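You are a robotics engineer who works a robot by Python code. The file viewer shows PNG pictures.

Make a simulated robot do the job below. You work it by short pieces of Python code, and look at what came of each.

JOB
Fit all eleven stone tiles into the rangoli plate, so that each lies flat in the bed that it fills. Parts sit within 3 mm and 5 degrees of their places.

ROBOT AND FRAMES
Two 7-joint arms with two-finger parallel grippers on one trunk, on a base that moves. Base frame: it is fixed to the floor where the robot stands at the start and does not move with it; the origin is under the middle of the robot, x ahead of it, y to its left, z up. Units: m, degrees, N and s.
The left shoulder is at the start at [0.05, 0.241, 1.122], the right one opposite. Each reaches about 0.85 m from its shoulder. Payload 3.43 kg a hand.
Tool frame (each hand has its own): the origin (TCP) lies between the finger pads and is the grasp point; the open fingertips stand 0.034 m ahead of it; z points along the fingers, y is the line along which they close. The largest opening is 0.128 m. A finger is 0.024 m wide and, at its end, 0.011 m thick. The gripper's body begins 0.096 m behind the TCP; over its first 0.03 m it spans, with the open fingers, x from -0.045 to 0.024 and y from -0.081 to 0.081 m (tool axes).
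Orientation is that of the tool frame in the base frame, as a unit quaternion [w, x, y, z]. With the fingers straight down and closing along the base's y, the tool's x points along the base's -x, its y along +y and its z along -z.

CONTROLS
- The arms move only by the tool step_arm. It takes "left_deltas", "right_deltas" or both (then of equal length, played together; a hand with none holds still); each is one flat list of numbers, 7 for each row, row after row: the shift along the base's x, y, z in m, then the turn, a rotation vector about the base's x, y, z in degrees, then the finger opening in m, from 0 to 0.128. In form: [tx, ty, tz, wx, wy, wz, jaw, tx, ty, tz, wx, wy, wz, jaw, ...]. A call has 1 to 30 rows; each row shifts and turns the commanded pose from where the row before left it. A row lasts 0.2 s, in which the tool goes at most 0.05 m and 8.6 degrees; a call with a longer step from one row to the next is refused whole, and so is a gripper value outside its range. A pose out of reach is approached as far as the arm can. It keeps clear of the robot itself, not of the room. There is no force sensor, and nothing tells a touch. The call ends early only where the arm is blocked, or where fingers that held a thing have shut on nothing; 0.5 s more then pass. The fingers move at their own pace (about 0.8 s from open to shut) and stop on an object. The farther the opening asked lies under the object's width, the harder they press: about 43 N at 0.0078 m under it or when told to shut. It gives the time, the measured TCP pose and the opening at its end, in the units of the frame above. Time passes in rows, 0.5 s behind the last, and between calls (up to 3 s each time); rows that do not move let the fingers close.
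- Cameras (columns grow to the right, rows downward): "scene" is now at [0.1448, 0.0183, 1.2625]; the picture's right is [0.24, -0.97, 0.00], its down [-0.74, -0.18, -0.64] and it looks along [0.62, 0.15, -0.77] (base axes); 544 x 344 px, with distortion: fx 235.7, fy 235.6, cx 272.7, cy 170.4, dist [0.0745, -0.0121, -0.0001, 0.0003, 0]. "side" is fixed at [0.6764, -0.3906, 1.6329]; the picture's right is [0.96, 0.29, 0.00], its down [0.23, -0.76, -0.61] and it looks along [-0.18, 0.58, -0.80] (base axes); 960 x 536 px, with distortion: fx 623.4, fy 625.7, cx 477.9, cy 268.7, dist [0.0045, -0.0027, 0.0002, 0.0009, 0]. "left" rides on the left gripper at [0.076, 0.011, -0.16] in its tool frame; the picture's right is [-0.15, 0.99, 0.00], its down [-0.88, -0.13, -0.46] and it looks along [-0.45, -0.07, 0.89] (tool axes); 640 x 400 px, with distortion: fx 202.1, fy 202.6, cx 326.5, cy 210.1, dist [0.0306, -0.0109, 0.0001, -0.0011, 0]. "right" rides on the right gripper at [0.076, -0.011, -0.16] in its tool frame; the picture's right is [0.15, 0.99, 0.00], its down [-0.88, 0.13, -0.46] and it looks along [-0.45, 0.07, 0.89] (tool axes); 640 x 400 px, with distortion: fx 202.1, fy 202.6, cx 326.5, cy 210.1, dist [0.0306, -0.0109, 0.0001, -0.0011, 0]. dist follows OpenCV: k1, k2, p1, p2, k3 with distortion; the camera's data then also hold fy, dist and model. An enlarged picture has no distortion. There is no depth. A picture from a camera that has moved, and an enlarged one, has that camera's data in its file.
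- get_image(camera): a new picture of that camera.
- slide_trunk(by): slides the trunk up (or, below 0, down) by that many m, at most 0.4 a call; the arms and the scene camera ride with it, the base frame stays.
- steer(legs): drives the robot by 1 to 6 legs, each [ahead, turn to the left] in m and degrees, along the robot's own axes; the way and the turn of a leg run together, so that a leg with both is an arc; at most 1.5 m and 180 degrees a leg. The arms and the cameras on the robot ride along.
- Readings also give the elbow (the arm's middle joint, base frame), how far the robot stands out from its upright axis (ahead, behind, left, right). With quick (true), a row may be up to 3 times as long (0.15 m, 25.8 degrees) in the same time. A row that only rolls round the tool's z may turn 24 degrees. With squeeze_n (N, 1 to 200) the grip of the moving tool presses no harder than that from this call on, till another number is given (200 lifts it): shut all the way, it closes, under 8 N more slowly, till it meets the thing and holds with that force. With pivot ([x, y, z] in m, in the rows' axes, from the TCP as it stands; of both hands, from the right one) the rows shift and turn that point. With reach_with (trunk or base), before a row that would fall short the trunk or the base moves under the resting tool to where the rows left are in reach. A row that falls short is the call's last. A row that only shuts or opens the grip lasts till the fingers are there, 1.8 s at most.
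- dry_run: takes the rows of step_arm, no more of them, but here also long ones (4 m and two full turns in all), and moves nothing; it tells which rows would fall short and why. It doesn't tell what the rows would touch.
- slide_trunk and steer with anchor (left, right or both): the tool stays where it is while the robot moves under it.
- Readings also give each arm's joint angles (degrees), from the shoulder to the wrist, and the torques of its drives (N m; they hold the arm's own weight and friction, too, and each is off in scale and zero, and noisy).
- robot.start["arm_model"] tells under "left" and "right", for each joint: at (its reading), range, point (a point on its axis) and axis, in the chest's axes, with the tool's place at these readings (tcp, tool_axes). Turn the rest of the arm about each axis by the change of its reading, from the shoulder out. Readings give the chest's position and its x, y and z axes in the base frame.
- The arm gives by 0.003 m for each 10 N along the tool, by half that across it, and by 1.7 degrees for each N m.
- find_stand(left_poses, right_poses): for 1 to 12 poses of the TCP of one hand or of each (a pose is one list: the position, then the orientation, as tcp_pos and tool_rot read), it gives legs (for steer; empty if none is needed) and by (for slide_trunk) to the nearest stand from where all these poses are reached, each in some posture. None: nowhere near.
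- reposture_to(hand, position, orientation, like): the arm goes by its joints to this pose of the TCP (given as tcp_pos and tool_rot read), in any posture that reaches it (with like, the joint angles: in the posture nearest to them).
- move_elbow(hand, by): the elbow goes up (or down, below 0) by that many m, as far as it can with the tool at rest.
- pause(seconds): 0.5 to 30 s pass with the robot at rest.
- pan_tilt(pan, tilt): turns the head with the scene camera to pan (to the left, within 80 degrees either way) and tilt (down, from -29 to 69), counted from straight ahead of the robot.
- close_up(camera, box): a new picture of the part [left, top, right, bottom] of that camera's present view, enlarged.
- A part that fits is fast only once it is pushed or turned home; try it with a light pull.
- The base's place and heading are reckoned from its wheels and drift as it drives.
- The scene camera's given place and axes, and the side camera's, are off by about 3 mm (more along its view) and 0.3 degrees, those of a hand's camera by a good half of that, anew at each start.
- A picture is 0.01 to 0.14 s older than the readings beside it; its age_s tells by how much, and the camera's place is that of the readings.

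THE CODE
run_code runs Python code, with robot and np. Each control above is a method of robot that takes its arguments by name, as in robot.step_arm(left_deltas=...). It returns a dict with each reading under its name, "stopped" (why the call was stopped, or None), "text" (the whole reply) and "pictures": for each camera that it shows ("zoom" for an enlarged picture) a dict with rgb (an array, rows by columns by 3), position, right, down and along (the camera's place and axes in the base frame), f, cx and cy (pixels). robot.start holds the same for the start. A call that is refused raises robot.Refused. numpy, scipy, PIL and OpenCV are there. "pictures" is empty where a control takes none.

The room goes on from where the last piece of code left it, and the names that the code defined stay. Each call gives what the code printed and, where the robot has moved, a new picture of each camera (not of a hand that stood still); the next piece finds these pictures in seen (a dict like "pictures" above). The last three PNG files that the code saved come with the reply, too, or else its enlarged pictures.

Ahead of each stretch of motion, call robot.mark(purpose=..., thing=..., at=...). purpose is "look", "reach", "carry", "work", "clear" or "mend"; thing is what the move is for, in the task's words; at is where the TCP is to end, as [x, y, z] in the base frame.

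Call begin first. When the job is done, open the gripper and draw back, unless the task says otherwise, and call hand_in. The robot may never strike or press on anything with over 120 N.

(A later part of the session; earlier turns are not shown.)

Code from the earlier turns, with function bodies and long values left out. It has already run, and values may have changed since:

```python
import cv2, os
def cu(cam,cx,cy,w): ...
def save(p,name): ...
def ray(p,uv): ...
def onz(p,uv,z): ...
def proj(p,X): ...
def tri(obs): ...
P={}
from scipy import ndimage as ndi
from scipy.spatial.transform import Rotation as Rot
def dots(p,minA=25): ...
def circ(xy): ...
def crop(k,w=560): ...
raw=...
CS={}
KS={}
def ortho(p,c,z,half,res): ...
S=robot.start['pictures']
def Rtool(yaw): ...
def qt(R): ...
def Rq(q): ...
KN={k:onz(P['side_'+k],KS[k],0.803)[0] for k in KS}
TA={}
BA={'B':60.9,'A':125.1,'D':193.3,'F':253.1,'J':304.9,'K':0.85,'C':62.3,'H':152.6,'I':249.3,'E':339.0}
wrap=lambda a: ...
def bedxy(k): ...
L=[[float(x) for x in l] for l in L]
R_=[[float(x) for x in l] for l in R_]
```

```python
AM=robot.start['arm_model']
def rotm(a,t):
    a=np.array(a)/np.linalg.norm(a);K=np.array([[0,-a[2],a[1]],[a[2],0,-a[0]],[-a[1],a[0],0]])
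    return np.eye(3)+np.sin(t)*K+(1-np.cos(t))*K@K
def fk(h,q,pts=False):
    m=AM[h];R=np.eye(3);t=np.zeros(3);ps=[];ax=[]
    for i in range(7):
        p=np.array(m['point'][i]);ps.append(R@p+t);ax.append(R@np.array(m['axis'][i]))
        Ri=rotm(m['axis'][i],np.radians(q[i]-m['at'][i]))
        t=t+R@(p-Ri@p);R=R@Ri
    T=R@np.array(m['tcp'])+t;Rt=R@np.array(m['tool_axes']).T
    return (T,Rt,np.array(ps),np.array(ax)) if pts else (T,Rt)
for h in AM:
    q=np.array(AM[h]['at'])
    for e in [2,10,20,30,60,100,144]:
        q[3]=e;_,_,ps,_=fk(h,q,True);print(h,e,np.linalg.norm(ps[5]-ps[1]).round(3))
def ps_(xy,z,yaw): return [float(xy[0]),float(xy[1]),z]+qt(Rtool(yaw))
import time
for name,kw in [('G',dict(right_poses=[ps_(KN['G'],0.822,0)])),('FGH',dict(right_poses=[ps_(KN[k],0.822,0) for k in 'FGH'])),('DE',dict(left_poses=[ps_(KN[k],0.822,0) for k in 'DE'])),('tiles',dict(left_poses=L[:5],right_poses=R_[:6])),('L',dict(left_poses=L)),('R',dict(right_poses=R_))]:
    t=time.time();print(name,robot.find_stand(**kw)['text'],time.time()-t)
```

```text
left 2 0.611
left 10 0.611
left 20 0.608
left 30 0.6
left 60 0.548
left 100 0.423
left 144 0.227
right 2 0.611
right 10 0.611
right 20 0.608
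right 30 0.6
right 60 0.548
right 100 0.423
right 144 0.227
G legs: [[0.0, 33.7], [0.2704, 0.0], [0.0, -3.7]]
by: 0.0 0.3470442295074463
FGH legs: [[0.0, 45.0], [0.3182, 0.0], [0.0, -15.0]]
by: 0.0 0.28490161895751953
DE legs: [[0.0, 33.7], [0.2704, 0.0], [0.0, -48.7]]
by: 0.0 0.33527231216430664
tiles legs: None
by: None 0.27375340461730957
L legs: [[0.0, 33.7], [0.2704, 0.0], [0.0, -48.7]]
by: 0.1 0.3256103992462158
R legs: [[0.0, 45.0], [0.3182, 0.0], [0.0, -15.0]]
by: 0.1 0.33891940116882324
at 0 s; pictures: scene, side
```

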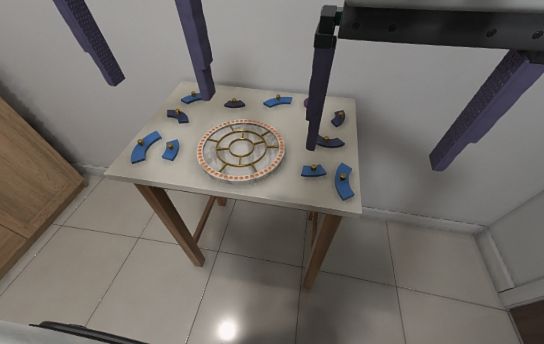

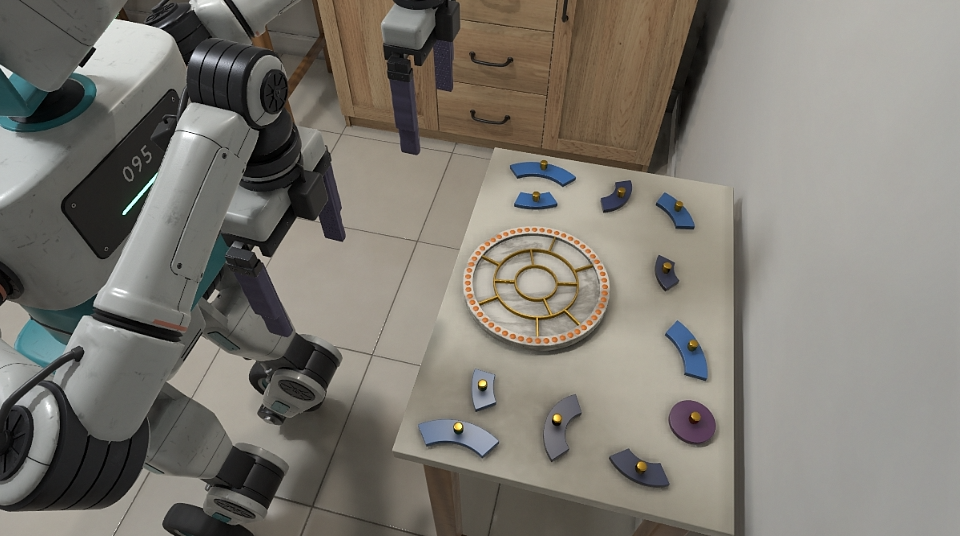

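```python
P['w1']=cu('right',260,205,110);P['w2']=cu('scene',385,215,90);P['w3']=cu('side',300,200,160)
save(P['w1'],'a.png');save(P['w2'],'b.png');save(P['w3'],'c.png')
```

```text
at 0 s; pictures: a.png, b.png, c.png
```

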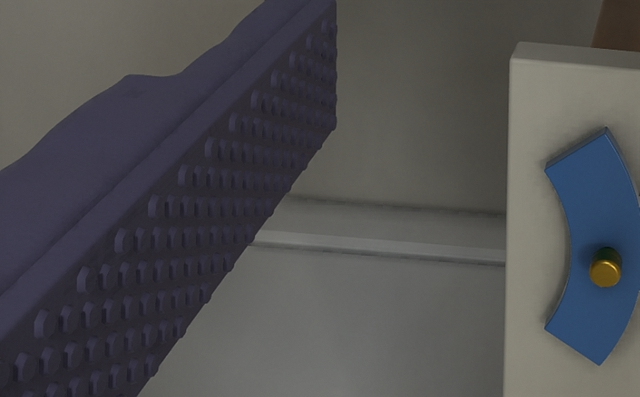

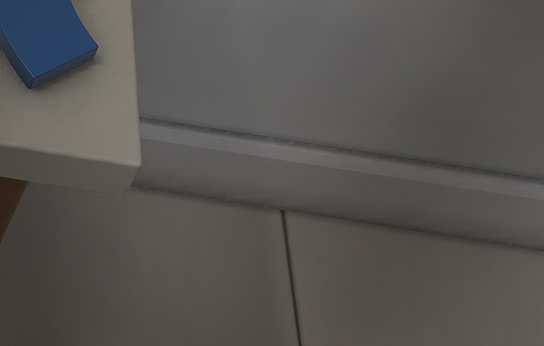

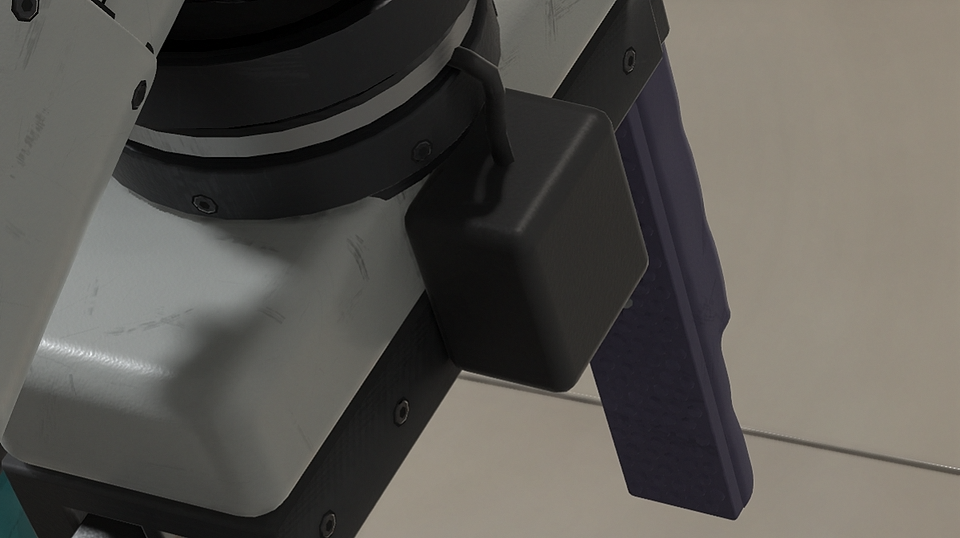

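```python
print(onz(P['w1'],[(290,197),(500,213)],0).round(3),onz(P['w2'],[(140,188),(540,250)],0).round(3))
for h in [0.06,0.08,0.1]:
    print(h,onz(P['w1'],[(260,231),(500,249),(260,246),(500,264)],h)[:,:2].round(3).tolist())
def toRobot(p,yaw,st):
    c,s=np.cos(np.radians(st[2])),np.sin(np.radians(st[2]));d=np.array(p[:2])-st[:2]
    return np.array([c*d[0]+s*d[1],-s*d[0]+c*d[1],p[2]]),yaw-st[2]
def drypath(h,way,p0,y0,st=None,jaw=0.025):
    rows=[]
    for p,y in way:
        if st is not None: p,y=toRobot(p,y,st)
        p=np.array(p,float)
        rows+=[*(p-p0),0,0,y-y0,jaw];p0,y0=p,y
    return robot.dry_run(**{h+'_deltas':[float(x) for x in rows]})
st=np.array([0.25,0.21,6.])
GY={'F':0,'G':0,'H':0,'K':0,'I':-90,'J':-100,'A':0,'B':-73,'C':-22,'D':-90,'E':-90}
for k in GY:
    h='left' if k in 'ABCDE' else 'right'
    dy=wrap(BA.get(k,0)-TA.get(k,0));g=GY[k]
    way=[([*KN[k][:2],0.88],g),([*KN[k][:2],0.822],g),([*KN[k][:2],0.88],g),([*bedxy(k),0.88],g+dy),([*bedxy(k),0.835],g+dy)]
    r=drypath(h,way,np.array(robot.start[h+'_tcp_pos']),0,st)
    print(k,r['text'])
print(r.keys())
```

```text
[[ 0.956 -0.446  0.   ]
 [ 0.941 -0.199  0.   ]] [[ 0.946 -0.329  0.   ]
 [ 0.968 -0.7    0.   ]]
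0.06 [[0.973, -0.462], [0.956, -0.189], [0.993, -0.462], [0.976, -0.187]]
0.08 [[0.962, -0.455], [0.945, -0.186], [0.981, -0.455], [0.965, -0.185]]
0.1 [[0.95, -0.448], [0.934, -0.184], [0.969, -0.448], [0.953, -0.183]]
F every row is in reach
G every row is in reach
H every row is in reach
K every row is in reach
I every row is in reach
J every row is in reach
A every row is in reach
B left hand would fall short: row 4, 5 (row 4: the arm would meet the other arm; short by 0.035 m and 33.0 degrees; the last pose is in reach with the trunk moved by 0.05 m; with reach_with the robot looks for a place from which the rows are in reach)
C left hand would fall short: row 4, 5 (row 4: the arm would meet the other arm; short by 0.06 m and 24.0 degrees; the last pose is in reach with the trunk moved by 0.1 m; with reach_with the robot looks for a place from which the rows are in reach)
D left hand would fall short: row 4, 5 (row 4: the arm would meet the other arm; short by 0.184 m and 72.0 degrees; another posture of the arm reaches the last pose; with reach_with the robot looks for a place from which the rows are in reach)
E left hand would fall short: row 4, 5 (row 4: the arm would meet the other arm; short by 0.052 m and 38.0 degrees; the last pose is in reach with the trunk moved by 0.05 m; with reach_with the robot looks for a place from which the rows are in reach)
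dict_keys(['stopped', 'text', 'left hand would fall short', 'pictures'])
at 0 s; pictures: scene, side
```

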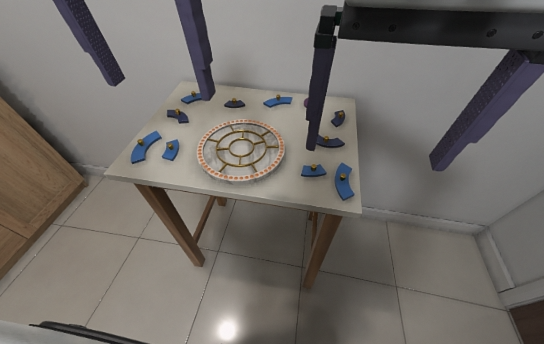

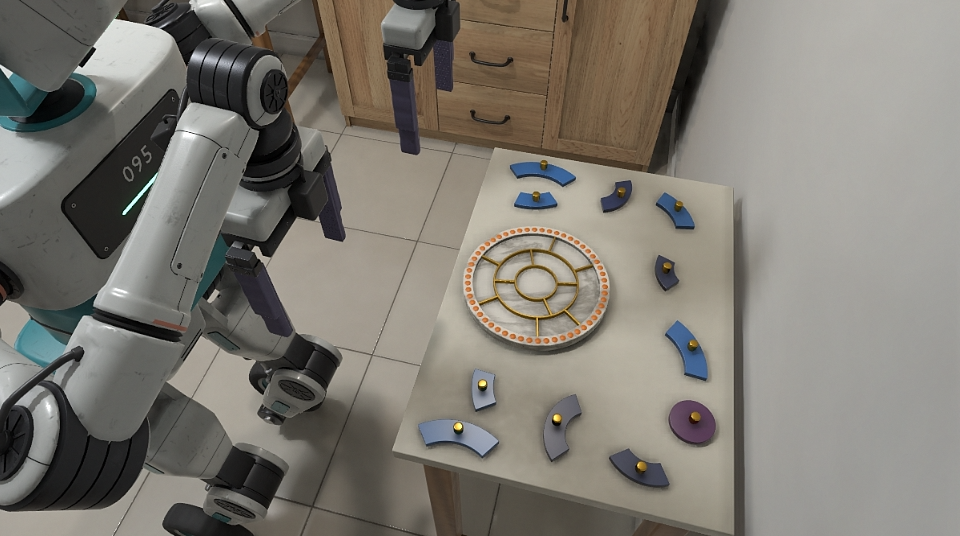

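```python
def dry2(wl,wr,cur,st=None):
    kw={}
    n=max(len(wl),len(wr))
    for h,way in [('left',wl),('right',wr)]:
        p0,y0=cur[h];rows=[]
        for p,y in way:
            if st is not None: p,y=toRobot(p,y,st)
            p=np.array(p,float);rows+=[*(p-p0),0,0,y-y0,0.025];p0,y0=p,y
        rows+=[0,0,0,0,0,0,0.025]*(n-len(way))
        kw[h+'_deltas']=[float(x) for x in rows]
    return robot.dry_run(**kw)['text']
cur={h:(np.array(robot.start[h+'_tcp_pos']),0) for h in ['left','right']}
for k,gs in [('A',[0,-60]),('B',[-73,-134]),('C',[-22,-84]),('D',[-138,-110,-90]),('E',[-163,-120,-90])]:
  for g in gs:
    dy=wrap(BA[k]-TA[k])
    way=[([*KN[k][:2],0.88],g),([*KN[k][:2],0.822],g),([*KN[k][:2],0.88],g),([*bedxy(k),0.88],g+dy),([*bedxy(k),0.835],g+dy)]
    print(k,g,dry2(way,[([0.6,-0.12,0.95],-30)],cur,st))
```

```text
A 0 every row is in reach
A -60 every row is in reach
B -73 every row is in reach
B -134 every row is in reach
C -22 every row is in reach
C -84 every row is in reach
D -138 every row is in reach
D -110 every row is in reach
D -90 every row is in reach
E -163 every row is in reach
E -120 every row is in reach
E -90 every row is in reach
at 0 s; pictures: scene, side
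```

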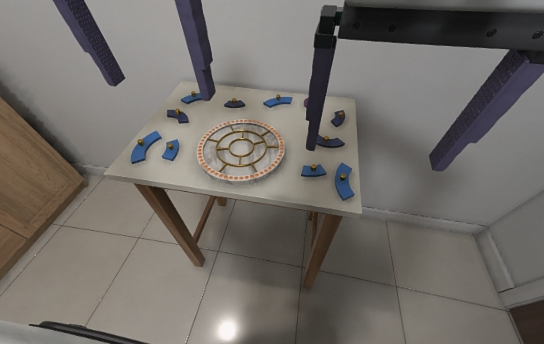

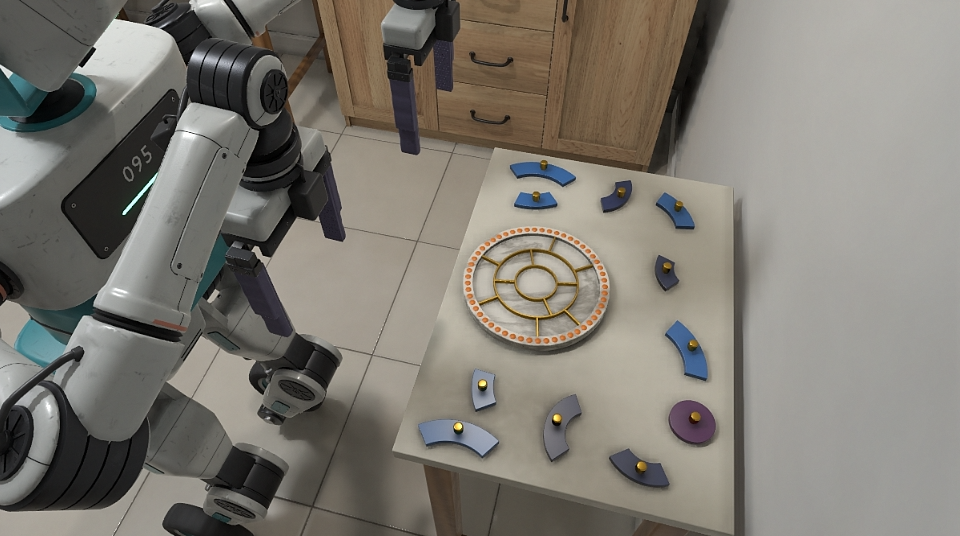

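```python
SIZE={'side':(960,536),'scene':(544,344),'left':(640,400),'right':(640,400)}
def cuat(cam,X,zoom=6,full=None):
    if full is None: full=robot.get_image(camera=cam)['pictures'][cam]
    u,v=proj(full,X)[0];W,H=SIZE[cam];w=W/zoom;h=H/zoom
    if not(0<u<W and 0<v<H): return None
    return cu(cam,np.clip(u,w/2,W-w/2),np.clip(v,h/2,H-h/2),w)
P0={}
for cam in ['scene','left','right','side']:
    for k in KN:
        p=cuat(cam,KN[k]-[0,0,0.015],6,S[cam])
        if p is not None: P0[cam,k]=p
    for h in ['left','right']:
        for s in [-1,1]:
            p=cuat(cam,np.array(robot.start[h+'_tcp_pos'])+[0,s*0.066,-0.025],6,S[cam])
            if p is not None: P0[cam,h,s]=p
robot.mark(purpose='reach',thing='stone tiles',at=[0.623,0.204,1.089])
r=robot.steer(legs=[[0,52],[0.160,0],[0.178,-46]])
print(r['text']);last=r
```

```text
time: 6.1
left_tcp_pos: [0.6359, 0.4992, 1.1078]
left_tool_rot: [-0.001, -0.053, 0.999, 0.0]
left_opening: 0.1277
left_joint angles: [112.5, 48.7, -77.9, 99.4, 111.2, -115.2, 57.2]
left_joint torques: [11.56, -1.32, 3.26, -1.3, -0.05, 0.19, -0.01]
left_elbow: [0.4532, 0.6942, 1.2077]
right_tcp_pos: [0.623, 0.2061, 1.0894]
right_tool_rot: [0.0, -0.051, 0.999, 0.0]
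right_opening: 0.1283
right_joint angles: [102.8, 17.1, -66.4, 98.8, -72.2, 114.4, -91.8]
right_joint torques: [13.5, 0.72, 4.06, -1.23, 0.05, 0.01, 0.04]
right_elbow: [0.6235, -0.0642, 1.1953]
trunk travel left (down, up): [-0.293, 0.108]
robot x, y, heading: [0.2505, 0.2131, 6.1]
stands out: [0.459, 0.28, 0.528, 0.378]
chest position: [0.2497, 0.2119, 1.1227]
chest axes: [[0.9946, 0.1037, 0.0], [-0.1037, 0.9946, 0.0001], [0.0, -0.0001, 1.0]]
head pan, tilt: [13.7, 50.0]
at 6 s; pictures: scene, right, left, side, 120_zoom.png, 121_zoom.png, 122_zoom.png
```

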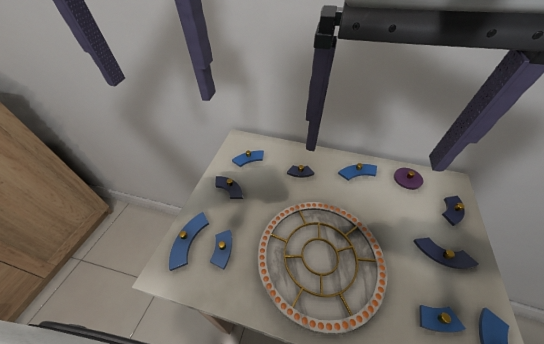

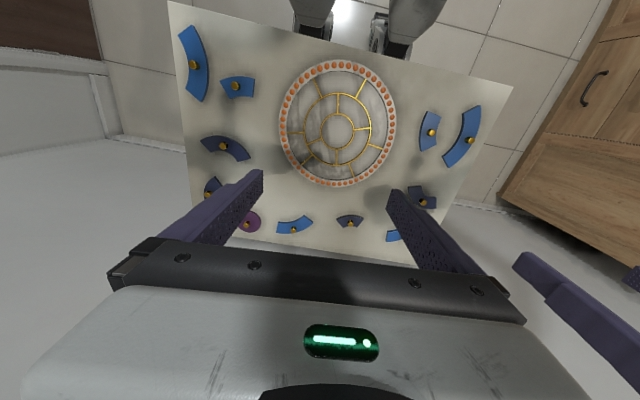

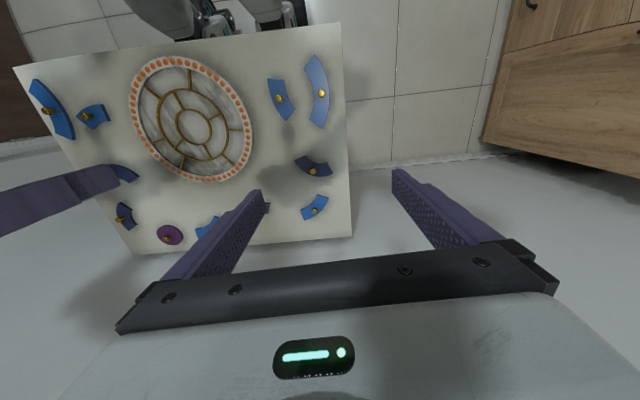

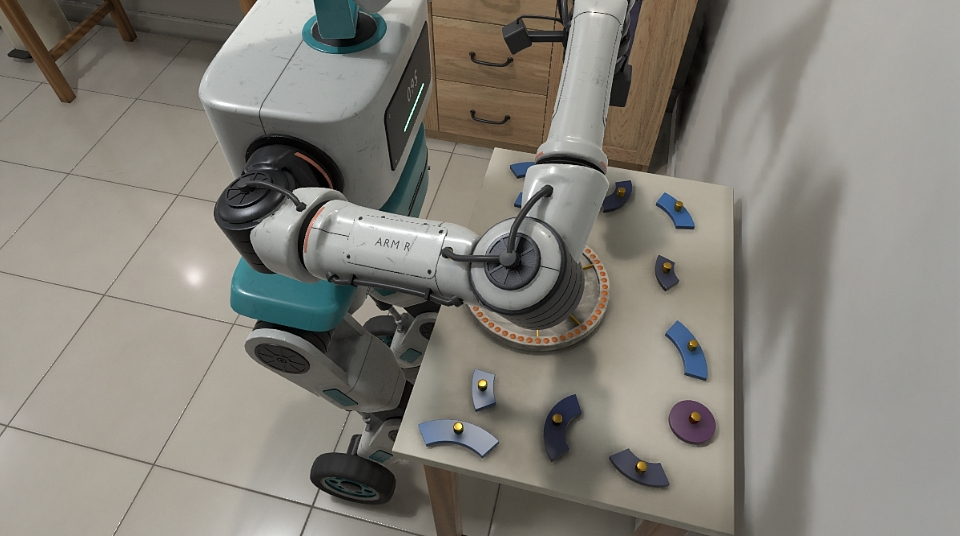

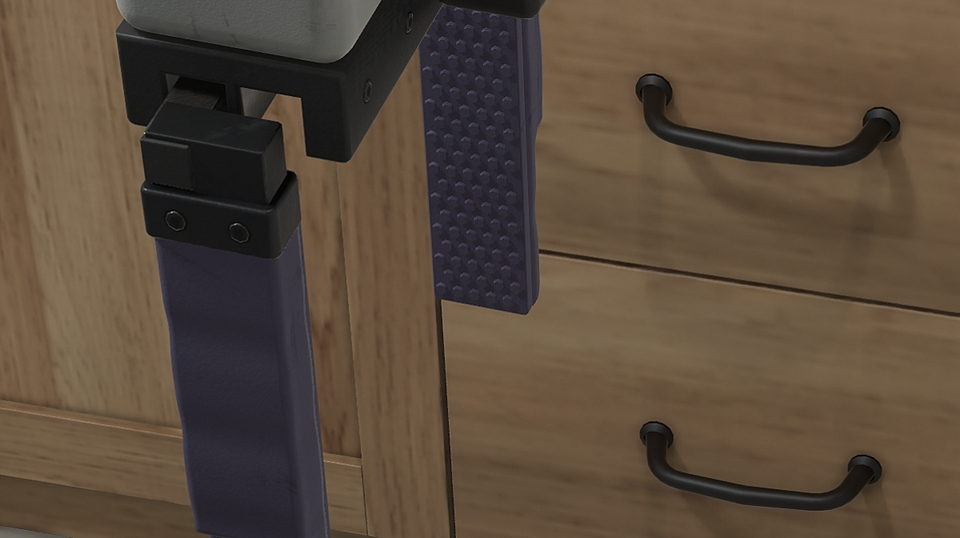

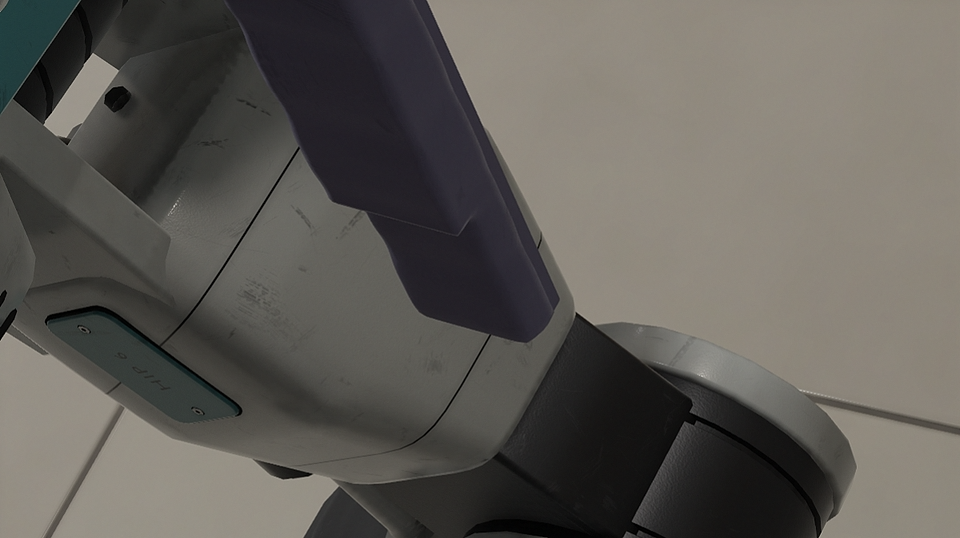

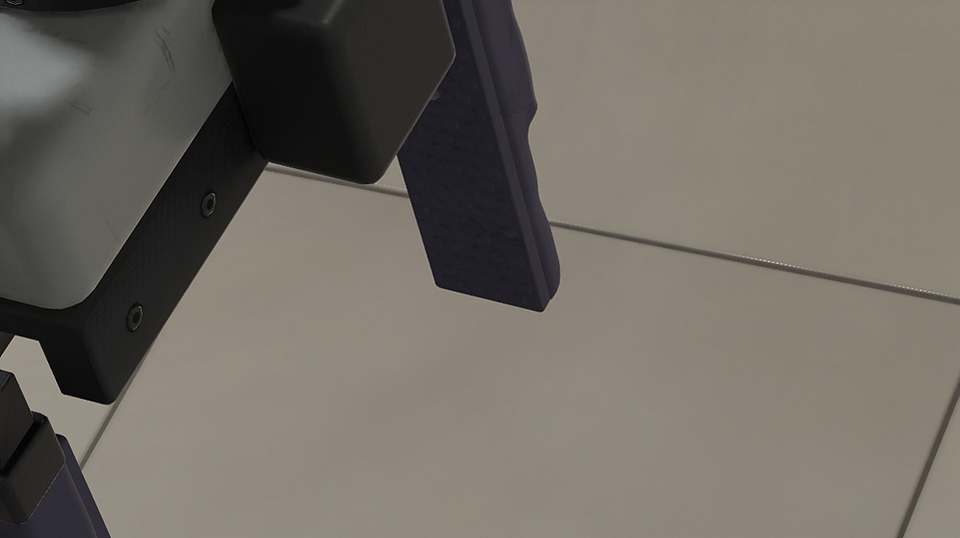

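```python
P1={}
for cam in ['scene','left','right']:
    full=seen[cam]
    for k in KN:
        p=cuat(cam,KN[k]-[0,0,0.015],6 if cam!='scene' else 4,full)
        if p is not None: P1[cam,k]=p
    P1[cam,'plate']=cuat(cam,[0.592,0.218,0.8],2.4 if cam=='scene' else 2.8,full)
def camR(p):
    M=np.c_[p['right'],p['down'],p['along']];u,_,vt=np.linalg.svd(M);return u@vt
def withpose(p,pos,R):
    q=dict(p);q['position']=pos;q['right'],q['down'],q['along']=R.T;return q
for cam in ['scene','left','right']:
    d=dots(P1[cam,'plate']);print(cam,len(d),circ(onz(P1[cam,'plate'],d[:,:2],0.8)[:,:2]))
for h in ['left','right']:
    for rd,p in [(robot.start,S[h]),(last,seen[h]),(last,P1[h,'plate'])]:
        Rt=Rq(rd[h+'_tool_rot']).as_matrix()
        print(h,(Rt.T@(p['position']-rd[h+'_tcp_pos'])).round(4),Rot.from_matrix(Rt.T@camR(p)).as_euler('xyz',degrees=True).round(2))
print(seen['side']['position'])
print(robot.get_image(camera='right')['text'])
def mosaic(ims,nc,name):
    H=max(i.shape[0] for i in ims);W=max(i.shape[1] for i in ims);nr=(len(ims)+nc-1)//nc
    M=np.zeros((H*nr,W*nc,3),np.uint8)
    for j,i in enumerate(ims): M[(j//nc)*H:(j//nc)*H+i.shape[0],(j%nc)*W:(j%nc)*W+i.shape[1]]=i
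    save(M,name)
mosaic([P1[c,k]['rgb'] for c,k in [('left','K'),('left','G'),('right','A'),('right','F'),('left','plate'),('right','plate')]],2,'a.png')
mosaic([P0[h,h,s]['rgb'] for h in ['left','right'] for s in [-1,1]],2,'b.png')
```

```text
scene 47 (array([0.5854924 , 0.21612308]), np.float64(0.11355081284691429), np.float64(0.0001662212534463144))
left 51 (array([0.59072504, 0.21578413]), np.float64(0.11457926668810484), np.float64(9.979269002993596e-05))
right 51 (array([0.58788615, 0.21988893]), np.float64(0.11304295327867005), np.float64(0.00012195212235845018))
left [ 0.0747  0.0119 -0.16  ] [-2.705e+01 -6.000e-02  9.826e+01]
left [ 0.0772  0.0109 -0.1607] [-2.73e+01  3.00e-02  9.84e+01]
left [ 0.0772  0.0109 -0.1607] [-2.73e+01  3.00e-02  9.84e+01]
right [ 0.0759 -0.0088 -0.1608] [-27.1    0.16  81.73]
right [ 0.0774 -0.0115 -0.1597] [-27.03  -0.    81.53]
right [ 0.0774 -0.0115 -0.1597] [-27.03  -0.    81.53]
[ 0.6764 -0.3906  1.6329]
taken
at 6 s; pictures: a.png, b.png
```

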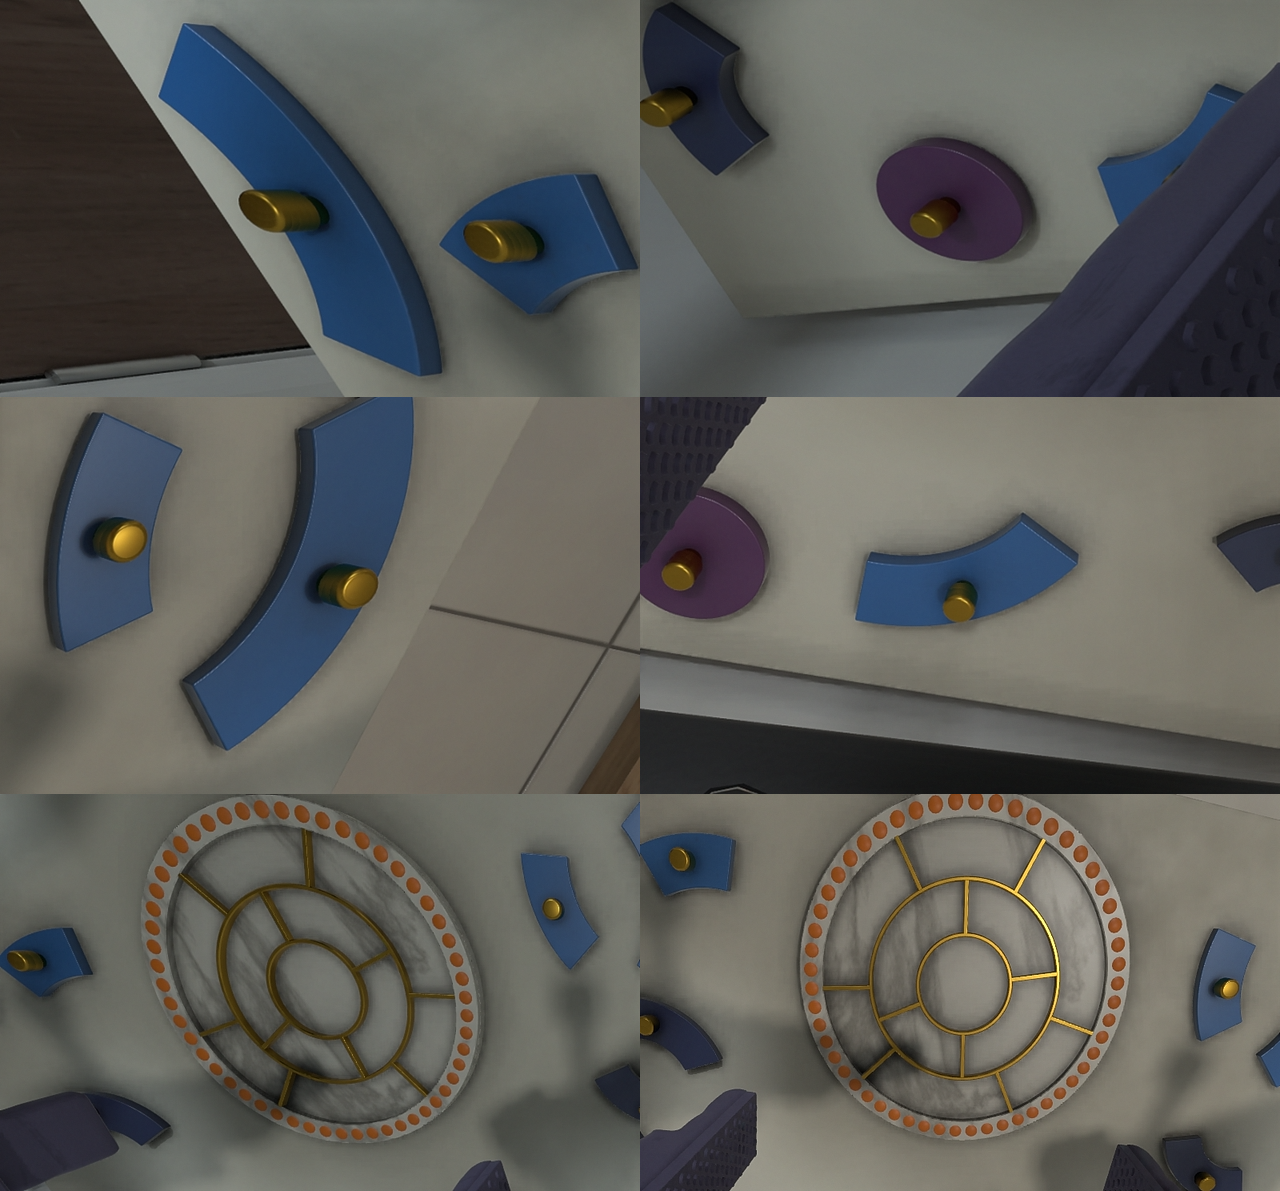

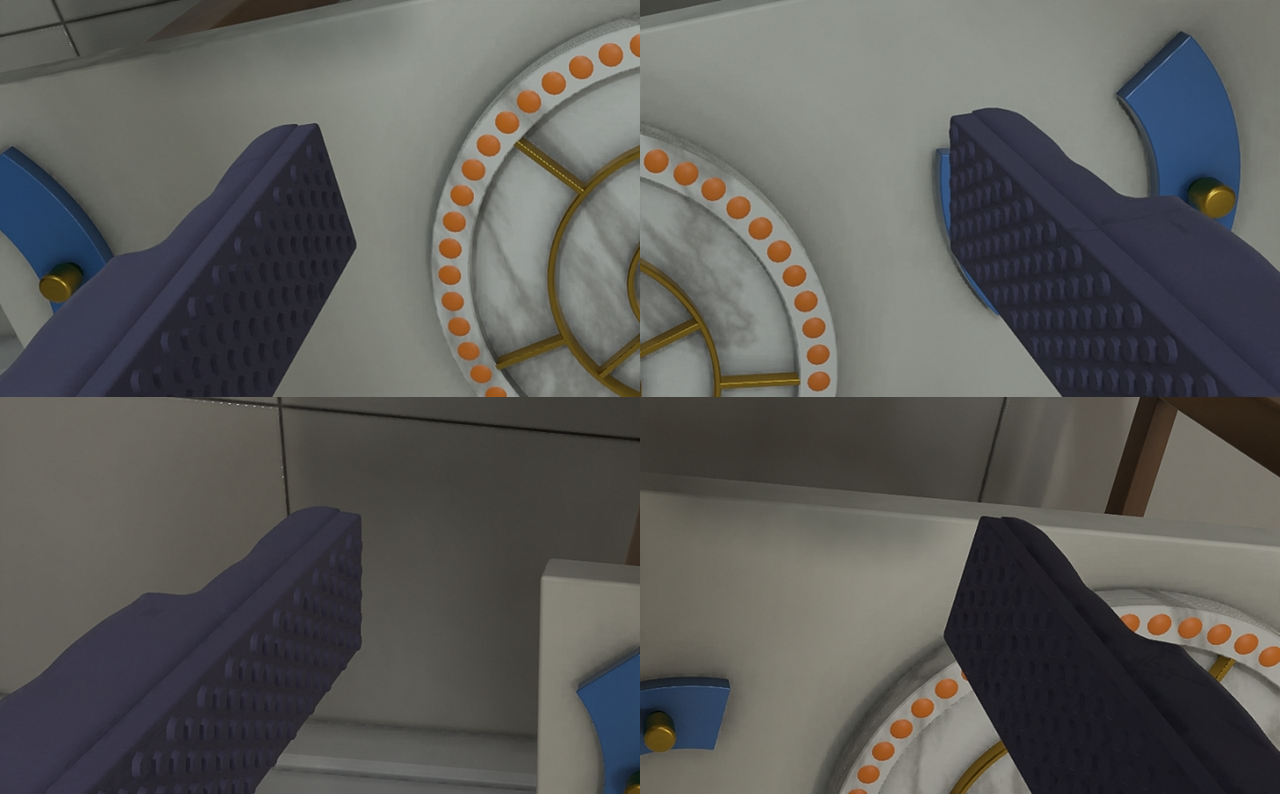

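```python
MN={'left':(np.array([0.076,0.011,-0.16]),Rot.from_euler('xyz',[-27.1,0,98.35],degrees=True).as_matrix()),
    'right':(np.array([0.076,-0.011,-0.16]),Rot.from_euler('xyz',[-27.1,0,81.65],degrees=True).as_matrix())}
FT={('left',-1):[(318,123),(357,245)],('left',1):[(310,116),(311,248)],('right',-1):[(361,118),(360,251)],('right',1):[(341,119),(304,240)]}
for (h,s),uv in FT.items():
    print(h,s,(onz(withpose(P0[h,h,s],*MN[h]),uv,0.034)[:,:2]*1e3).round(2).tolist())

# ---- tile model: local frame origin on the mid radius, x radial outward, z=0 on top face
RING={k:('c' if k=='G' else 'i' if k in 'CHIE' else 'o') for k in KN}
RM={'c':0,'i':0.052,'o':0.0875}
def tile_samples(k,step=0.0025):
    if k=='G':
        n=80;return np.zeros(n,int),np.linspace(-1,1,n,endpoint=False)
    sp=np.radians(V['span'+k][0]);ri,ro=V['r'+RING[k]]
    seg=[];t=[]
    for s,Ln in enumerate([sp*ro,sp*ri,ro-ri,ro-ri]):
        n=max(4,int(Ln/(step if s<2 else step*0.7)));e=1-0.005/Ln
        seg+=[s]*n;t+=list(np.linspace(-e,e,n))
    return np.array(seg),np.array(t)
def tile_local(k,seg,t,V):
    if k=='G':
        a=t*np.pi;n=np.c_[np.cos(a),np.sin(a)];return n*V['rc'][0],n
    hs=np.radians(V['span'+k][0])/2;ri,ro=V['r'+RING[k]];g=V['gap'+RING[k]][0]
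    ao=hs-np.arcsin(g/ro);ai=hs-np.arcsin(g/ri)
    p=np.zeros((len(t),2));n=np.zeros((len(t),2))
    m=seg==0;a=t[m]*ao;n[m]=np.c_[np.cos(a),np.sin(a)];p[m]=ro*n[m]
    m=seg==1;a=t[m]*ai;n[m]=-np.c_[np.cos(a),np.sin(a)];p[m]=-ri*n[m]
    for s,sg in [(2,1),(3,-1)]:
        m=seg==s;A=ri*np.array([np.cos(ai),sg*np.sin(ai)]);B=ro*np.array([np.cos(ao),sg*np.sin(ao)])
        p[m]=(A+B)/2+t[m,None]*(B-A)/2;d=(B-A)/np.linalg.norm(B-A);n[m]=sg*np.array([-d[1],d[0]])
    return p-[RM[RING[k]],0],n
def Rz(a):
    c,s=np.cos(np.radians(a)),np.sin(np.radians(a));return np.array([[c,-s,0],[s,c,0],[0,0,1]])
def rv(w): return cv2.Rodrigues(np.radians(np.array(w,float)))[0]
V={'plate':np.array([0.590,0.218,0.801]),'rd':np.array([0.113]),'ph':np.array([4.95]),'zt':np.array([0.784]),'th':np.array([0.008]),
   'rc':np.array([0.0325]),'ri':np.array([0.037,0.067]),'ro':np.array([0.0715,0.1037]),'gapi':np.array([0.002]),'gapo':np.array([0.002]),
   'kh':np.array([0.020]),'kr':np.array([0.0075]),'koi':np.array([0.]),'koo':np.array([0.]),'koc':np.array([0.])}
for k,s in dict(A=80.2,B=48,C=97.3,D=56,E=69.4,F=63.7,H=83.2,I=110.2,J=40,K=72).items(): V['span'+k]=np.array([s*1.])
for k in KN: V['t'+k]=np.array([KN[k][0],KN[k][1],TA.get(k,0.)])
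def tpose(k,V):
    t=V['t'+k];return np.array([t[0],t[1],V['zt'][0]]),Rz(t[2])
def draw_tile(p,k,pose,im=None,col=(255,255,0)):
    im=p['rgb'].copy() if im is None else im
    seg,t=tile_samples(k);l,n=tile_local(k,seg,t,V);o,R=pose
    N=np.c_[n,0*t]@R.T;X=np.c_[l,0*t]@R.T+o;front=((p['position']-X)*N).sum(1)>0
    a=np.linspace(0,2*np.pi,24,endpoint=False)
    Kc=np.c_[V['ko'+RING[k]][0]+V['kr'][0]*np.cos(a),V['kr'][0]*np.sin(a),0*a+V['kh'][0]]@R.T+o
    for Y,c in [(X,col),((X-R[:,2]*V['th'][0])[front],(255,0,0)),(Kc,(0,255,0))]:
        for u,v in proj(p,Y):
            if abs(u)<5000 and abs(v)<5000: cv2.circle(im,(int(u*16),int(v*16)),14,c,-1,cv2.LINE_AA,4)
    return im
mosaic([draw_tile(P['side_'+k],k,tpose(k,V))[:,200:760] for k in 'ACGIJK'],3,'a.png')
```

```text
left -1 [[11.35, -66.41], [-12.4, -66.29]]
left 1 [[12.01, 65.89], [-11.46, 66.05]]
right -1 [[11.78, -63.95], [-11.93, -64.01]]
right 1 [[11.7, 65.74], [-11.76, 65.89]]
at 6 s; pictures: a.png
```

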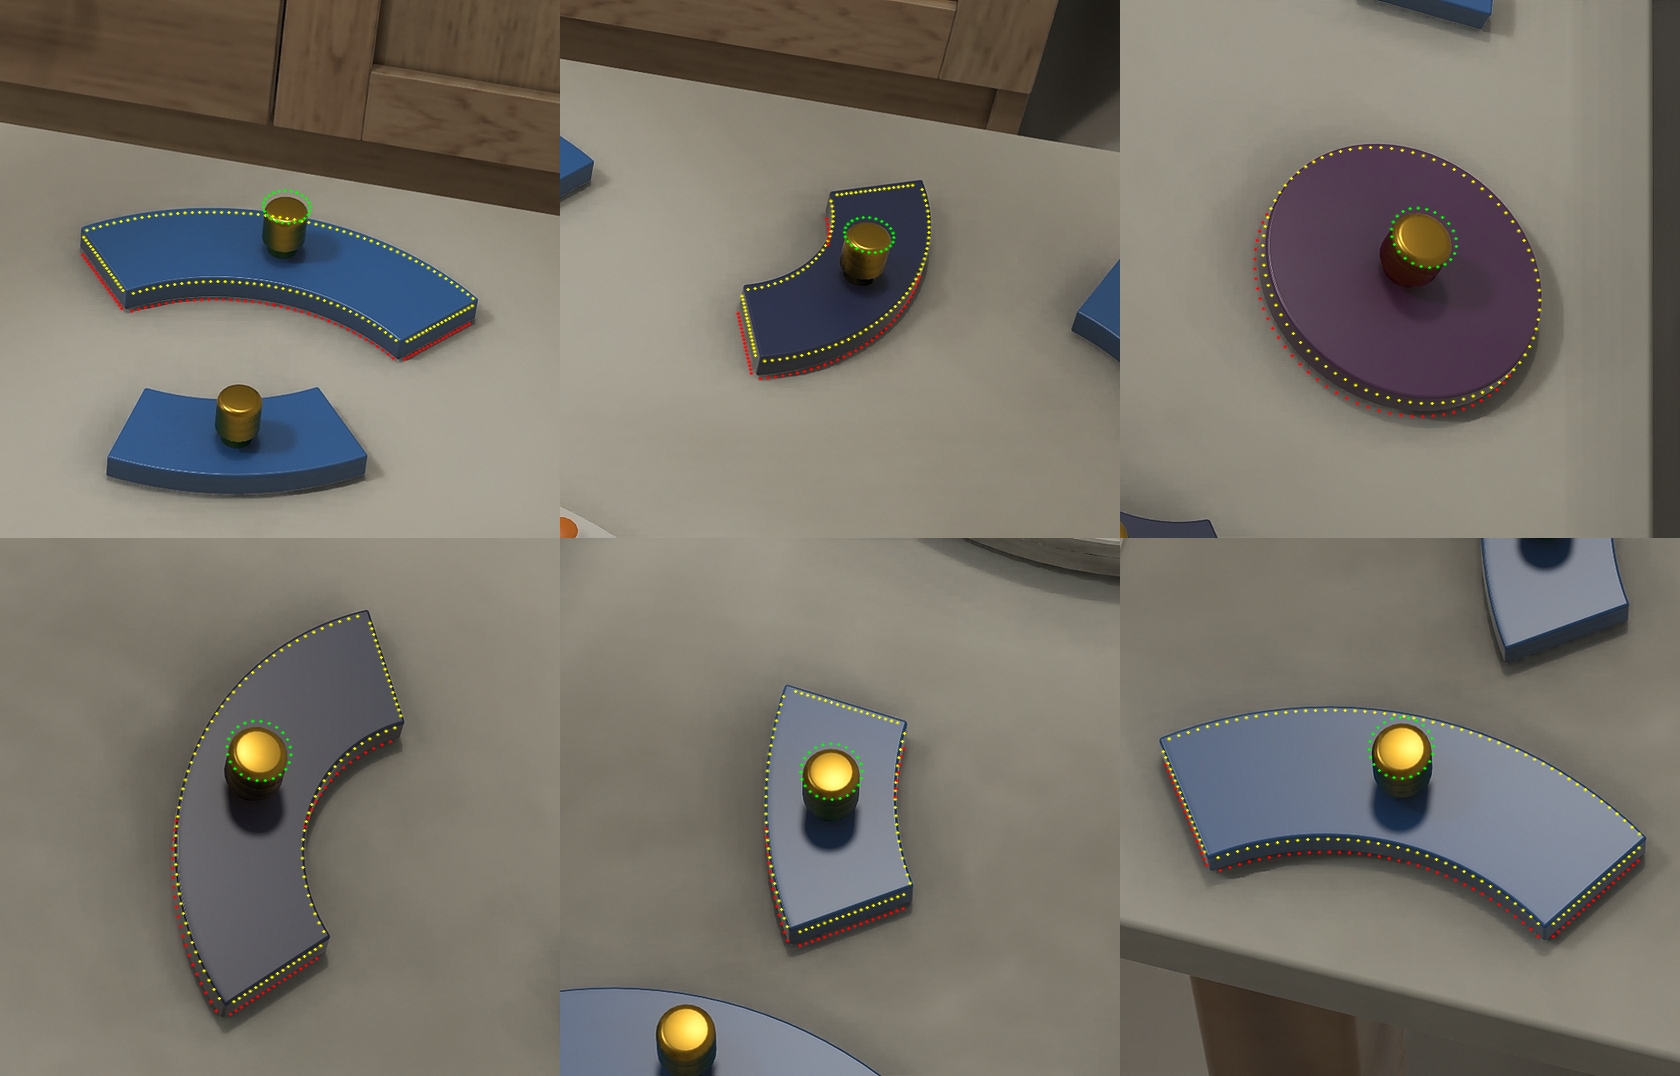

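```python
def solve(blocks,V,free,it=5,cov=False):
    idx={};n=0
    for k in free: idx[k]=n;n+=len(V[k])
    for _ in range(it):
        H=np.zeros((n,n));g=np.zeros(n)
        for f,keys,rob in blocks:
            ks=[k for k in dict.fromkeys(keys) if k in idx]
            if not ks: continue
            r=f(V)
            if len(r)==0: continue
            J=[];I=[]
            for k in ks:
                for j in range(len(V[k])):
                    o=V[k][j];V[k][j]=o+1e-6;J.append((f(V)-r)/1e-6);V[k][j]=o;I.append(idx[k]+j)
            J=np.array(J);w=1/(1+(r/rob)**2)**1.5 if rob else np.ones(len(r))
            H[np.ix_(I,I)]+=(J*w)@J.T;g[I]+=(J*w)@r
        d=-np.linalg.solve(H+1e-6*np.eye(n),g)
        for k in free: V[k]+=d[idx[k]:idx[k]+len(V[k])]
    if cov:
        s=np.sqrt(np.diag(np.linalg.inv(H+1e-6*np.eye(n))));return {k:s[idx[k]:idx[k]+len(V[k])] for k in free}
VIEW={}   # name -> nominal (pos,R); V['v'+name] = correction
def addview(name,pos,R): VIEW[name]=(np.array(pos,float),R);V['v'+name]=np.zeros(6)
def vpose(name,V):
    c=V['v'+name];return VIEW[name][0]+c[:3],rv(c[3:])@VIEW[name][1]
def vp(name,p,V): return withpose(p,*vpose(name,V))
def dotX(i,V):
    a=np.radians(V['ph'][0]+i*360/54);return V['plate']+V['rd'][0]*np.c_[np.cos(a),np.sin(a),0*a]
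def dot_block(name,p,sig=0.4,fitc=True):
    d=dots(p)
    if len(d)==0: return None
    d=d[:,:2];X=onz(vp(name,p,V),d,V['plate'][2])[:,:2]
    m=abs(np.linalg.norm(X-V['plate'][:2],axis=1)-V['rd'][0])<0.009;d=d[m];X=X[m]
    if len(d)==0: return None
    c=circ(X)[0] if fitc and len(d)>12 else V['plate'][:2]
    i=np.round((np.degrees(np.arctan2(X[:,1]-c[1],X[:,0]-c[0]))-V['ph'][0])/(360/54))
    return (lambda V:((proj(vp(name,p,V),dotX(i,V))-d)/sig).ravel(),['v'+name,'plate','rd','ph'],2.5)
def profiles(p,uv,nn,sr):
    s=np.arange(-sr-4,sr+4.01,0.5);im=p['rgb'].astype(np.float32);tt=np.c_[-nn[:,1],nn[:,0]];out=0
    for o in [-2,-1,0,1,2]:
        q=(uv[:,None]+o*tt[:,None]+s[None,:,None]*nn[:,None]).astype(np.float32)
        out=out+cv2.remap(im,q[...,0],q[...,1],cv2.INTER_LINEAR,borderMode=cv2.BORDER_REPLICATE)/5
    return s,out
def inimg(p,uv,m):
    H,W=p['rgb'].shape[:2];return (uv[:,0]>m)&(uv[:,0]<W-m)&(uv[:,1]>m)&(uv[:,1]<H-m)
def hand_occ(cam,X,hand):
    # hand=(tcp,R,opening): is the line of sight cut by fingers or body?
    T,R,op=hand;c=R.T@(cam-T);x=(X-T)@R;occ=np.zeros(len(X),bool)
    for z in np.arange(-0.15,0.0361,0.003):
        t=(z-c[2])/(x[:,2]-c[2]);q=c+t[:,None]*(x-c);ok=(t>0)&(t<1);ay=abs(q[:,1])
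        if z>-0.085: occ|=ok&(abs(q[:,0])<0.0145)&(ay>op/2-0.002)&(ay<op/2+(0.014 if z>0.005 else 0.019))
        else: occ|=ok&(q[:,0]>-0.048)&(q[:,0]<0.027)&(ay<0.08)
    return occ
def knob_occ(cam,X,o,R):
    c=R.T@(cam-o);x=(X-o)@R;occ=np.zeros(len(X),bool)
    for z in np.arange(0.001,0.0195,0.002):
        t=(z-c[2])/(x[:,2]-c[2]);q=c+t[:,None]*(x-c);occ|=np.hypot(q[:,0],q[:,1])<0.009
    return occ
V['ins']=np.zeros(2)
def peak(sc,s):
    j=np.clip(sc.argmax(1),1,len(s)-2);i=np.arange(len(j));a,b,c=sc[i,j-1],sc[i,j],sc[i,j+1]
    return j,s[j]+0.5*np.clip(0.5*(a-c)/np.minimum(a-2*b+c,-1e-9),-1,1),b
def tile_block(name,p,k,posef,pkeys,srmm,hands=(),types=(0,1,2),others=(),dbg=None):
    q=vp(name,p,V);o,R=posef(V);seg,t=tile_samples(k);l,n=tile_local(k,seg,t,V)
    N=np.c_[n,0*t]@R.T;X=np.c_[l,0*t]@R.T+o;vd=q['position']-X;dist=np.linalg.norm(vd,axis=1);f=(vd*N).sum(1)/dist
    sel=[(np.nonzero(f<-0.01)[0],0),(np.nonzero(f>0.25)[0],1),(np.nonzero(f>0.25)[0],2)]
    sel=[x for x in sel if x[1] in types]
    I=np.concatenate([a for a,b in sel]);ty=np.concatenate([np.full(len(a),b) for a,b in sel])
    if len(I)==0: return None
    Y=X[I]-(ty==1)[:,None]*R[:,2]*V['th'][0];uv=proj(q,Y)
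    tg=proj(q,Y+1e-4*np.cross(R[:,2],N[I]))-uv;nn=np.c_[-tg[:,1],tg[:,0]];nn/=np.linalg.norm(nn,axis=1,keepdims=True)
    nn*=np.sign(((proj(q,Y+1e-4*N[I])-uv)*nn).sum(1))[:,None]
    ppm=q['f']/((o-q['position'])@q['along'])*1e-3;sr=max(2,np.ceil(srmm*ppm))
    ok=inimg(p,uv,sr+4)&~knob_occ(q['position'],Y,o,R)
    for hd in hands: ok&=~hand_occ(q['position'],Y,hd)
    for oo in others: ok&=~knob_occ(q['position'],Y,oo,np.eye(3))
    if ok.sum()<5: return None
    I,ty,uv,nn=I[ok],ty[ok],uv[ok],nn[ok]
    s,pr=profiles(p,uv,nn,sr);g=np.linalg.norm(ndi.gaussian_filter1d(pr,1.8,axis=1,order=1),axis=2)*2
    bl=np.log((pr[...,2]+10)/(pr[...,1]+10));db=-ndi.gaussian_filter1d(bl,5,axis=1,order=1)*12.5
    sc=np.where((ty==2)[:,None],g*(abs(db)<0.25),g*np.clip(db/0.08,0,1)**2);sc[:,abs(s)>sr]=0
    j,off,b=peak(sc,s);ok=(b>2.5)&(abs(off)<sr-0.3)
    if ok.sum()<5: return None
    I,ty,nn=I[ok],ty[ok],nn[ok];e=uv[ok]+off[ok,None]*nn;sg,tt=seg[I],t[I]
    sig=np.where(ty==0,1.0,1.8)*max(1,ppm*0.25)
    if dbg is not None: dbg.append((e,ty))
    def fn(V):
        o,R=posef(V);l,n=tile_local(k,sg,tt,V);l=l-n*np.r_[0,V['ins']][ty][:,None]
        Y=np.c_[l,-(ty==1).astype(float)*V['th'][0]]@R.T+o
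        return ((proj(vp(name,p,V),Y)-e)*nn).sum(1)/sig
    return (fn,['v'+name,'r'+RING[k],'gap'+RING[k],'span'+k,'th','ins']+pkeys,1.0)
def prior(k,m,s):
    m=np.array(m,float);s=np.array(s,float);return (lambda V:(V[k]-m)/s,[k],0)
V['kh'][:]=0.0175;V['kr'][:]=0.007;V['zt'][:]=0.7855
H0=[(np.array(robot.start[h+'_tcp_pos']),Rq(robot.start[h+'_tool_rot']).as_matrix(),0.128) for h in ['left','right']]
H1=[(np.array(last[h+'_tcp_pos']),Rq(last[h+'_tool_rot']).as_matrix(),0.128) for h in ['left','right']]
rd1=last
DB=[];PR=[];IMS=[]
for c in ['side','scene','left','right']:
    addview(c+'0',S[c]['position'],camR(S[c]));DB.append(dot_block(c+'0',P[c+'_plate']))
    IMS+=[(c+'0',P0[c,k],k,H0) for k in KN if (c,k) in P0]
for c in ['scene','left','right']:
    p=P1[c,'plate'];addview(c+'1',p['position'],camR(p));DB.append(dot_block(c+'1',p))
    IMS+=[(c+'1',P1[c,k],k,H1) for k in KN if (c,k) in P1]
for v in VIEW: PR.append(prior('v'+v,np.zeros(6),[0.003]*3+[0.3]*3 if v[0]=='s' else [0.002]*3+[0.2]*3))
PR.append(prior('ins',[0,0],[0.0003,0.0003]))
vk=['v'+v for v in VIEW];tk=['t'+k for k in KN]
PR.append((lambda V:V['tG'][2:],['tG'],0))
solve(DB+PR,V,vk+['plate','rd','ph'],12)
for k in KN: V['t'+k][:2]=onz(vp('side0',P['side_'+k],V),KS[k],0.803)[0,:2]
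def TB(sr,types=(0,1,2),only=None):
    o=[]
    for v,p,k,hs in IMS:
        if only and v not in only: continue
        b=tile_block(v,p,k,lambda V,k=k:tpose(k,V),['t'+k,'zt'],sr,hs,types)
        if b: o.append(b)
    return o
solve(TB(2,(0,1),['side0'])+PR,V,tk,6)
for sr,rob in [(4,6),(3,3),(2,2)]:
    tb=[(f,ks,rob) for f,ks,_ in TB(sr,(0,1))];solve(DB+PR+tb,V,vk+tk+['plate','rd','ph','zt'],4)
shape=['th','rc','ri','ro','gapi','gapo','ins']+['span'+k for k in TA]
for sr in [1.5,1,1]:
    tb=TB(sr);sd=solve(DB+PR+tb,V,vk+tk+['plate','rd','ph','zt']+shape,3,True)
np.set_printoptions(suppress=True,precision=4,linewidth=150)
for k in sd: print(k,V[k],sd[k])
print([round(float(np.median(abs(b[0](V)))),2) for b in DB],[round(float(np.median(abs(b[0](V)))),2) for b in tb])
```

```text
vside0 [-0.0005  0.0012  0.0029  0.0365 -0.0444  0.2525] [0.0014 0.0018 0.0013 0.0162 0.0161 0.0779]
vscene0 [ 0.0036  0.0027 -0.0003  0.0448 -0.16    0.0201] [0.0012 0.001  0.0009 0.0136 0.0142 0.0784]
vleft0 [-0.0023 -0.0009 -0.002   0.1554 -0.1747  0.0284] [0.001  0.0009 0.0009 0.0249 0.0393 0.0786]
vright0 [-0.0011 -0.002   0.0015 -0.1213 -0.1736  0.1858] [0.001  0.0011 0.0009 0.0211 0.0484 0.0788]
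vscene1 [ 0.0037  0.0034 -0.0003  0.0669 -0.184  -0.2154] [0.0009 0.0009 0.0009 0.0211 0.0253 0.0784]
vleft1 [ 0.0006 -0.0009 -0.0026  0.1264  0.0518 -0.1886] [0.0011 0.0013 0.0009 0.0164 0.0185 0.0779]
vright1 [-0.0003  0.0006  0.0021 -0.1334 -0.2416 -0.0105] [0.0009 0.0009 0.0009 0.0188 0.0256 0.0779]
tA [ 0.5373  0.4927 92.5035] [0.001  0.0012 0.0898]
tB [  0.5431   0.4081 -72.4323] [0.001  0.0013 0.1126]
tC [  0.6914   0.4641 -21.4341] [0.0012 0.0013 0.1147]
tD [ 0.796   0.4604 41.6912] [0.0013 0.0012 0.1173]
tE [   0.7921    0.3121 -162.8534] [0.0015 0.0011 0.1515]
tF [ 0.848   0.1732 30.5526] [0.0013 0.0011 0.0995]
tG [    0.8618     0.0539 -1246.2147] [1000. 1000. 1000.]
tH [  0.7991  -0.0402 -99.709 ] [0.0014 0.0011 0.114 ]
tI [  0.6755  -0.0067 174.0664] [0.0013 0.0011 0.1017]
tJ [   0.5598    0.0135 -161.9111] [0.0011 0.001  0.1182]
tK [ 0.5463 -0.0603 95.1426] [0.001  0.0013 0.0902]
plate [0.5896 0.2195 0.8027] [0.001  0.0009 0.0016]
rd [0.113] [0.0003]
ph [5.2345] [0.078]
zt [0.7923] [0.0017]
th [0.0081] [0.0001]
rc [0.0633] [1000.]
ri [0.0365 0.0667] [0.0002 0.0003]
ro [0.0716 0.1039] [0.0003 0.0004]
gapi [0.0022] [0.0002]
gapo [0.0024] [0.0002]
ins [-0.0001  0.0001] [0.0001 0.    ]
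spanA [80.0045] [0.2265]
spanB [48.1291] [0.2124]
spanC [96.9956] [0.3497]
spanD [56.0072] [0.2185]
spanE [68.8445] [0.344]
spanF [64.0868] [0.2163]
spanH [82.9424] [0.3342]
spanI [111.0162] [0.3469]
spanJ [40.0522] [0.2159]
spanK [72.0853] [0.217]
[0.21, 0.21, 0.15, 0.18, 0.21, 0.19, 0.23] [0.13, 0.04, 0.16, 0.15, 0.15, 0.06, 0.17, 0.21, 1.08, 1.2, 0.1, 0.1, 0.08, 0.1, 0.07, 0.12, 0.08, 0.06, 0.09, 0.1, 0.11, 0.25, 0.23, 0.2, 0.11, 0.07, 0.07, 0.11, 0.11, 0.06, 0.11, 0.08, 0.08, 0.09, 0.12, 0.18, 0.06, 0.77, 0.19, 0.24, 0.11, 0.12, 0.21, 0.27, 0.12, 0.22, 0.14, 0.23, 0.19, 0.5, 0.08, 0.13, 0.09, 0.1, 0.12, 0.09]
at 6 s; pictures: none, as the robot has not moved
```

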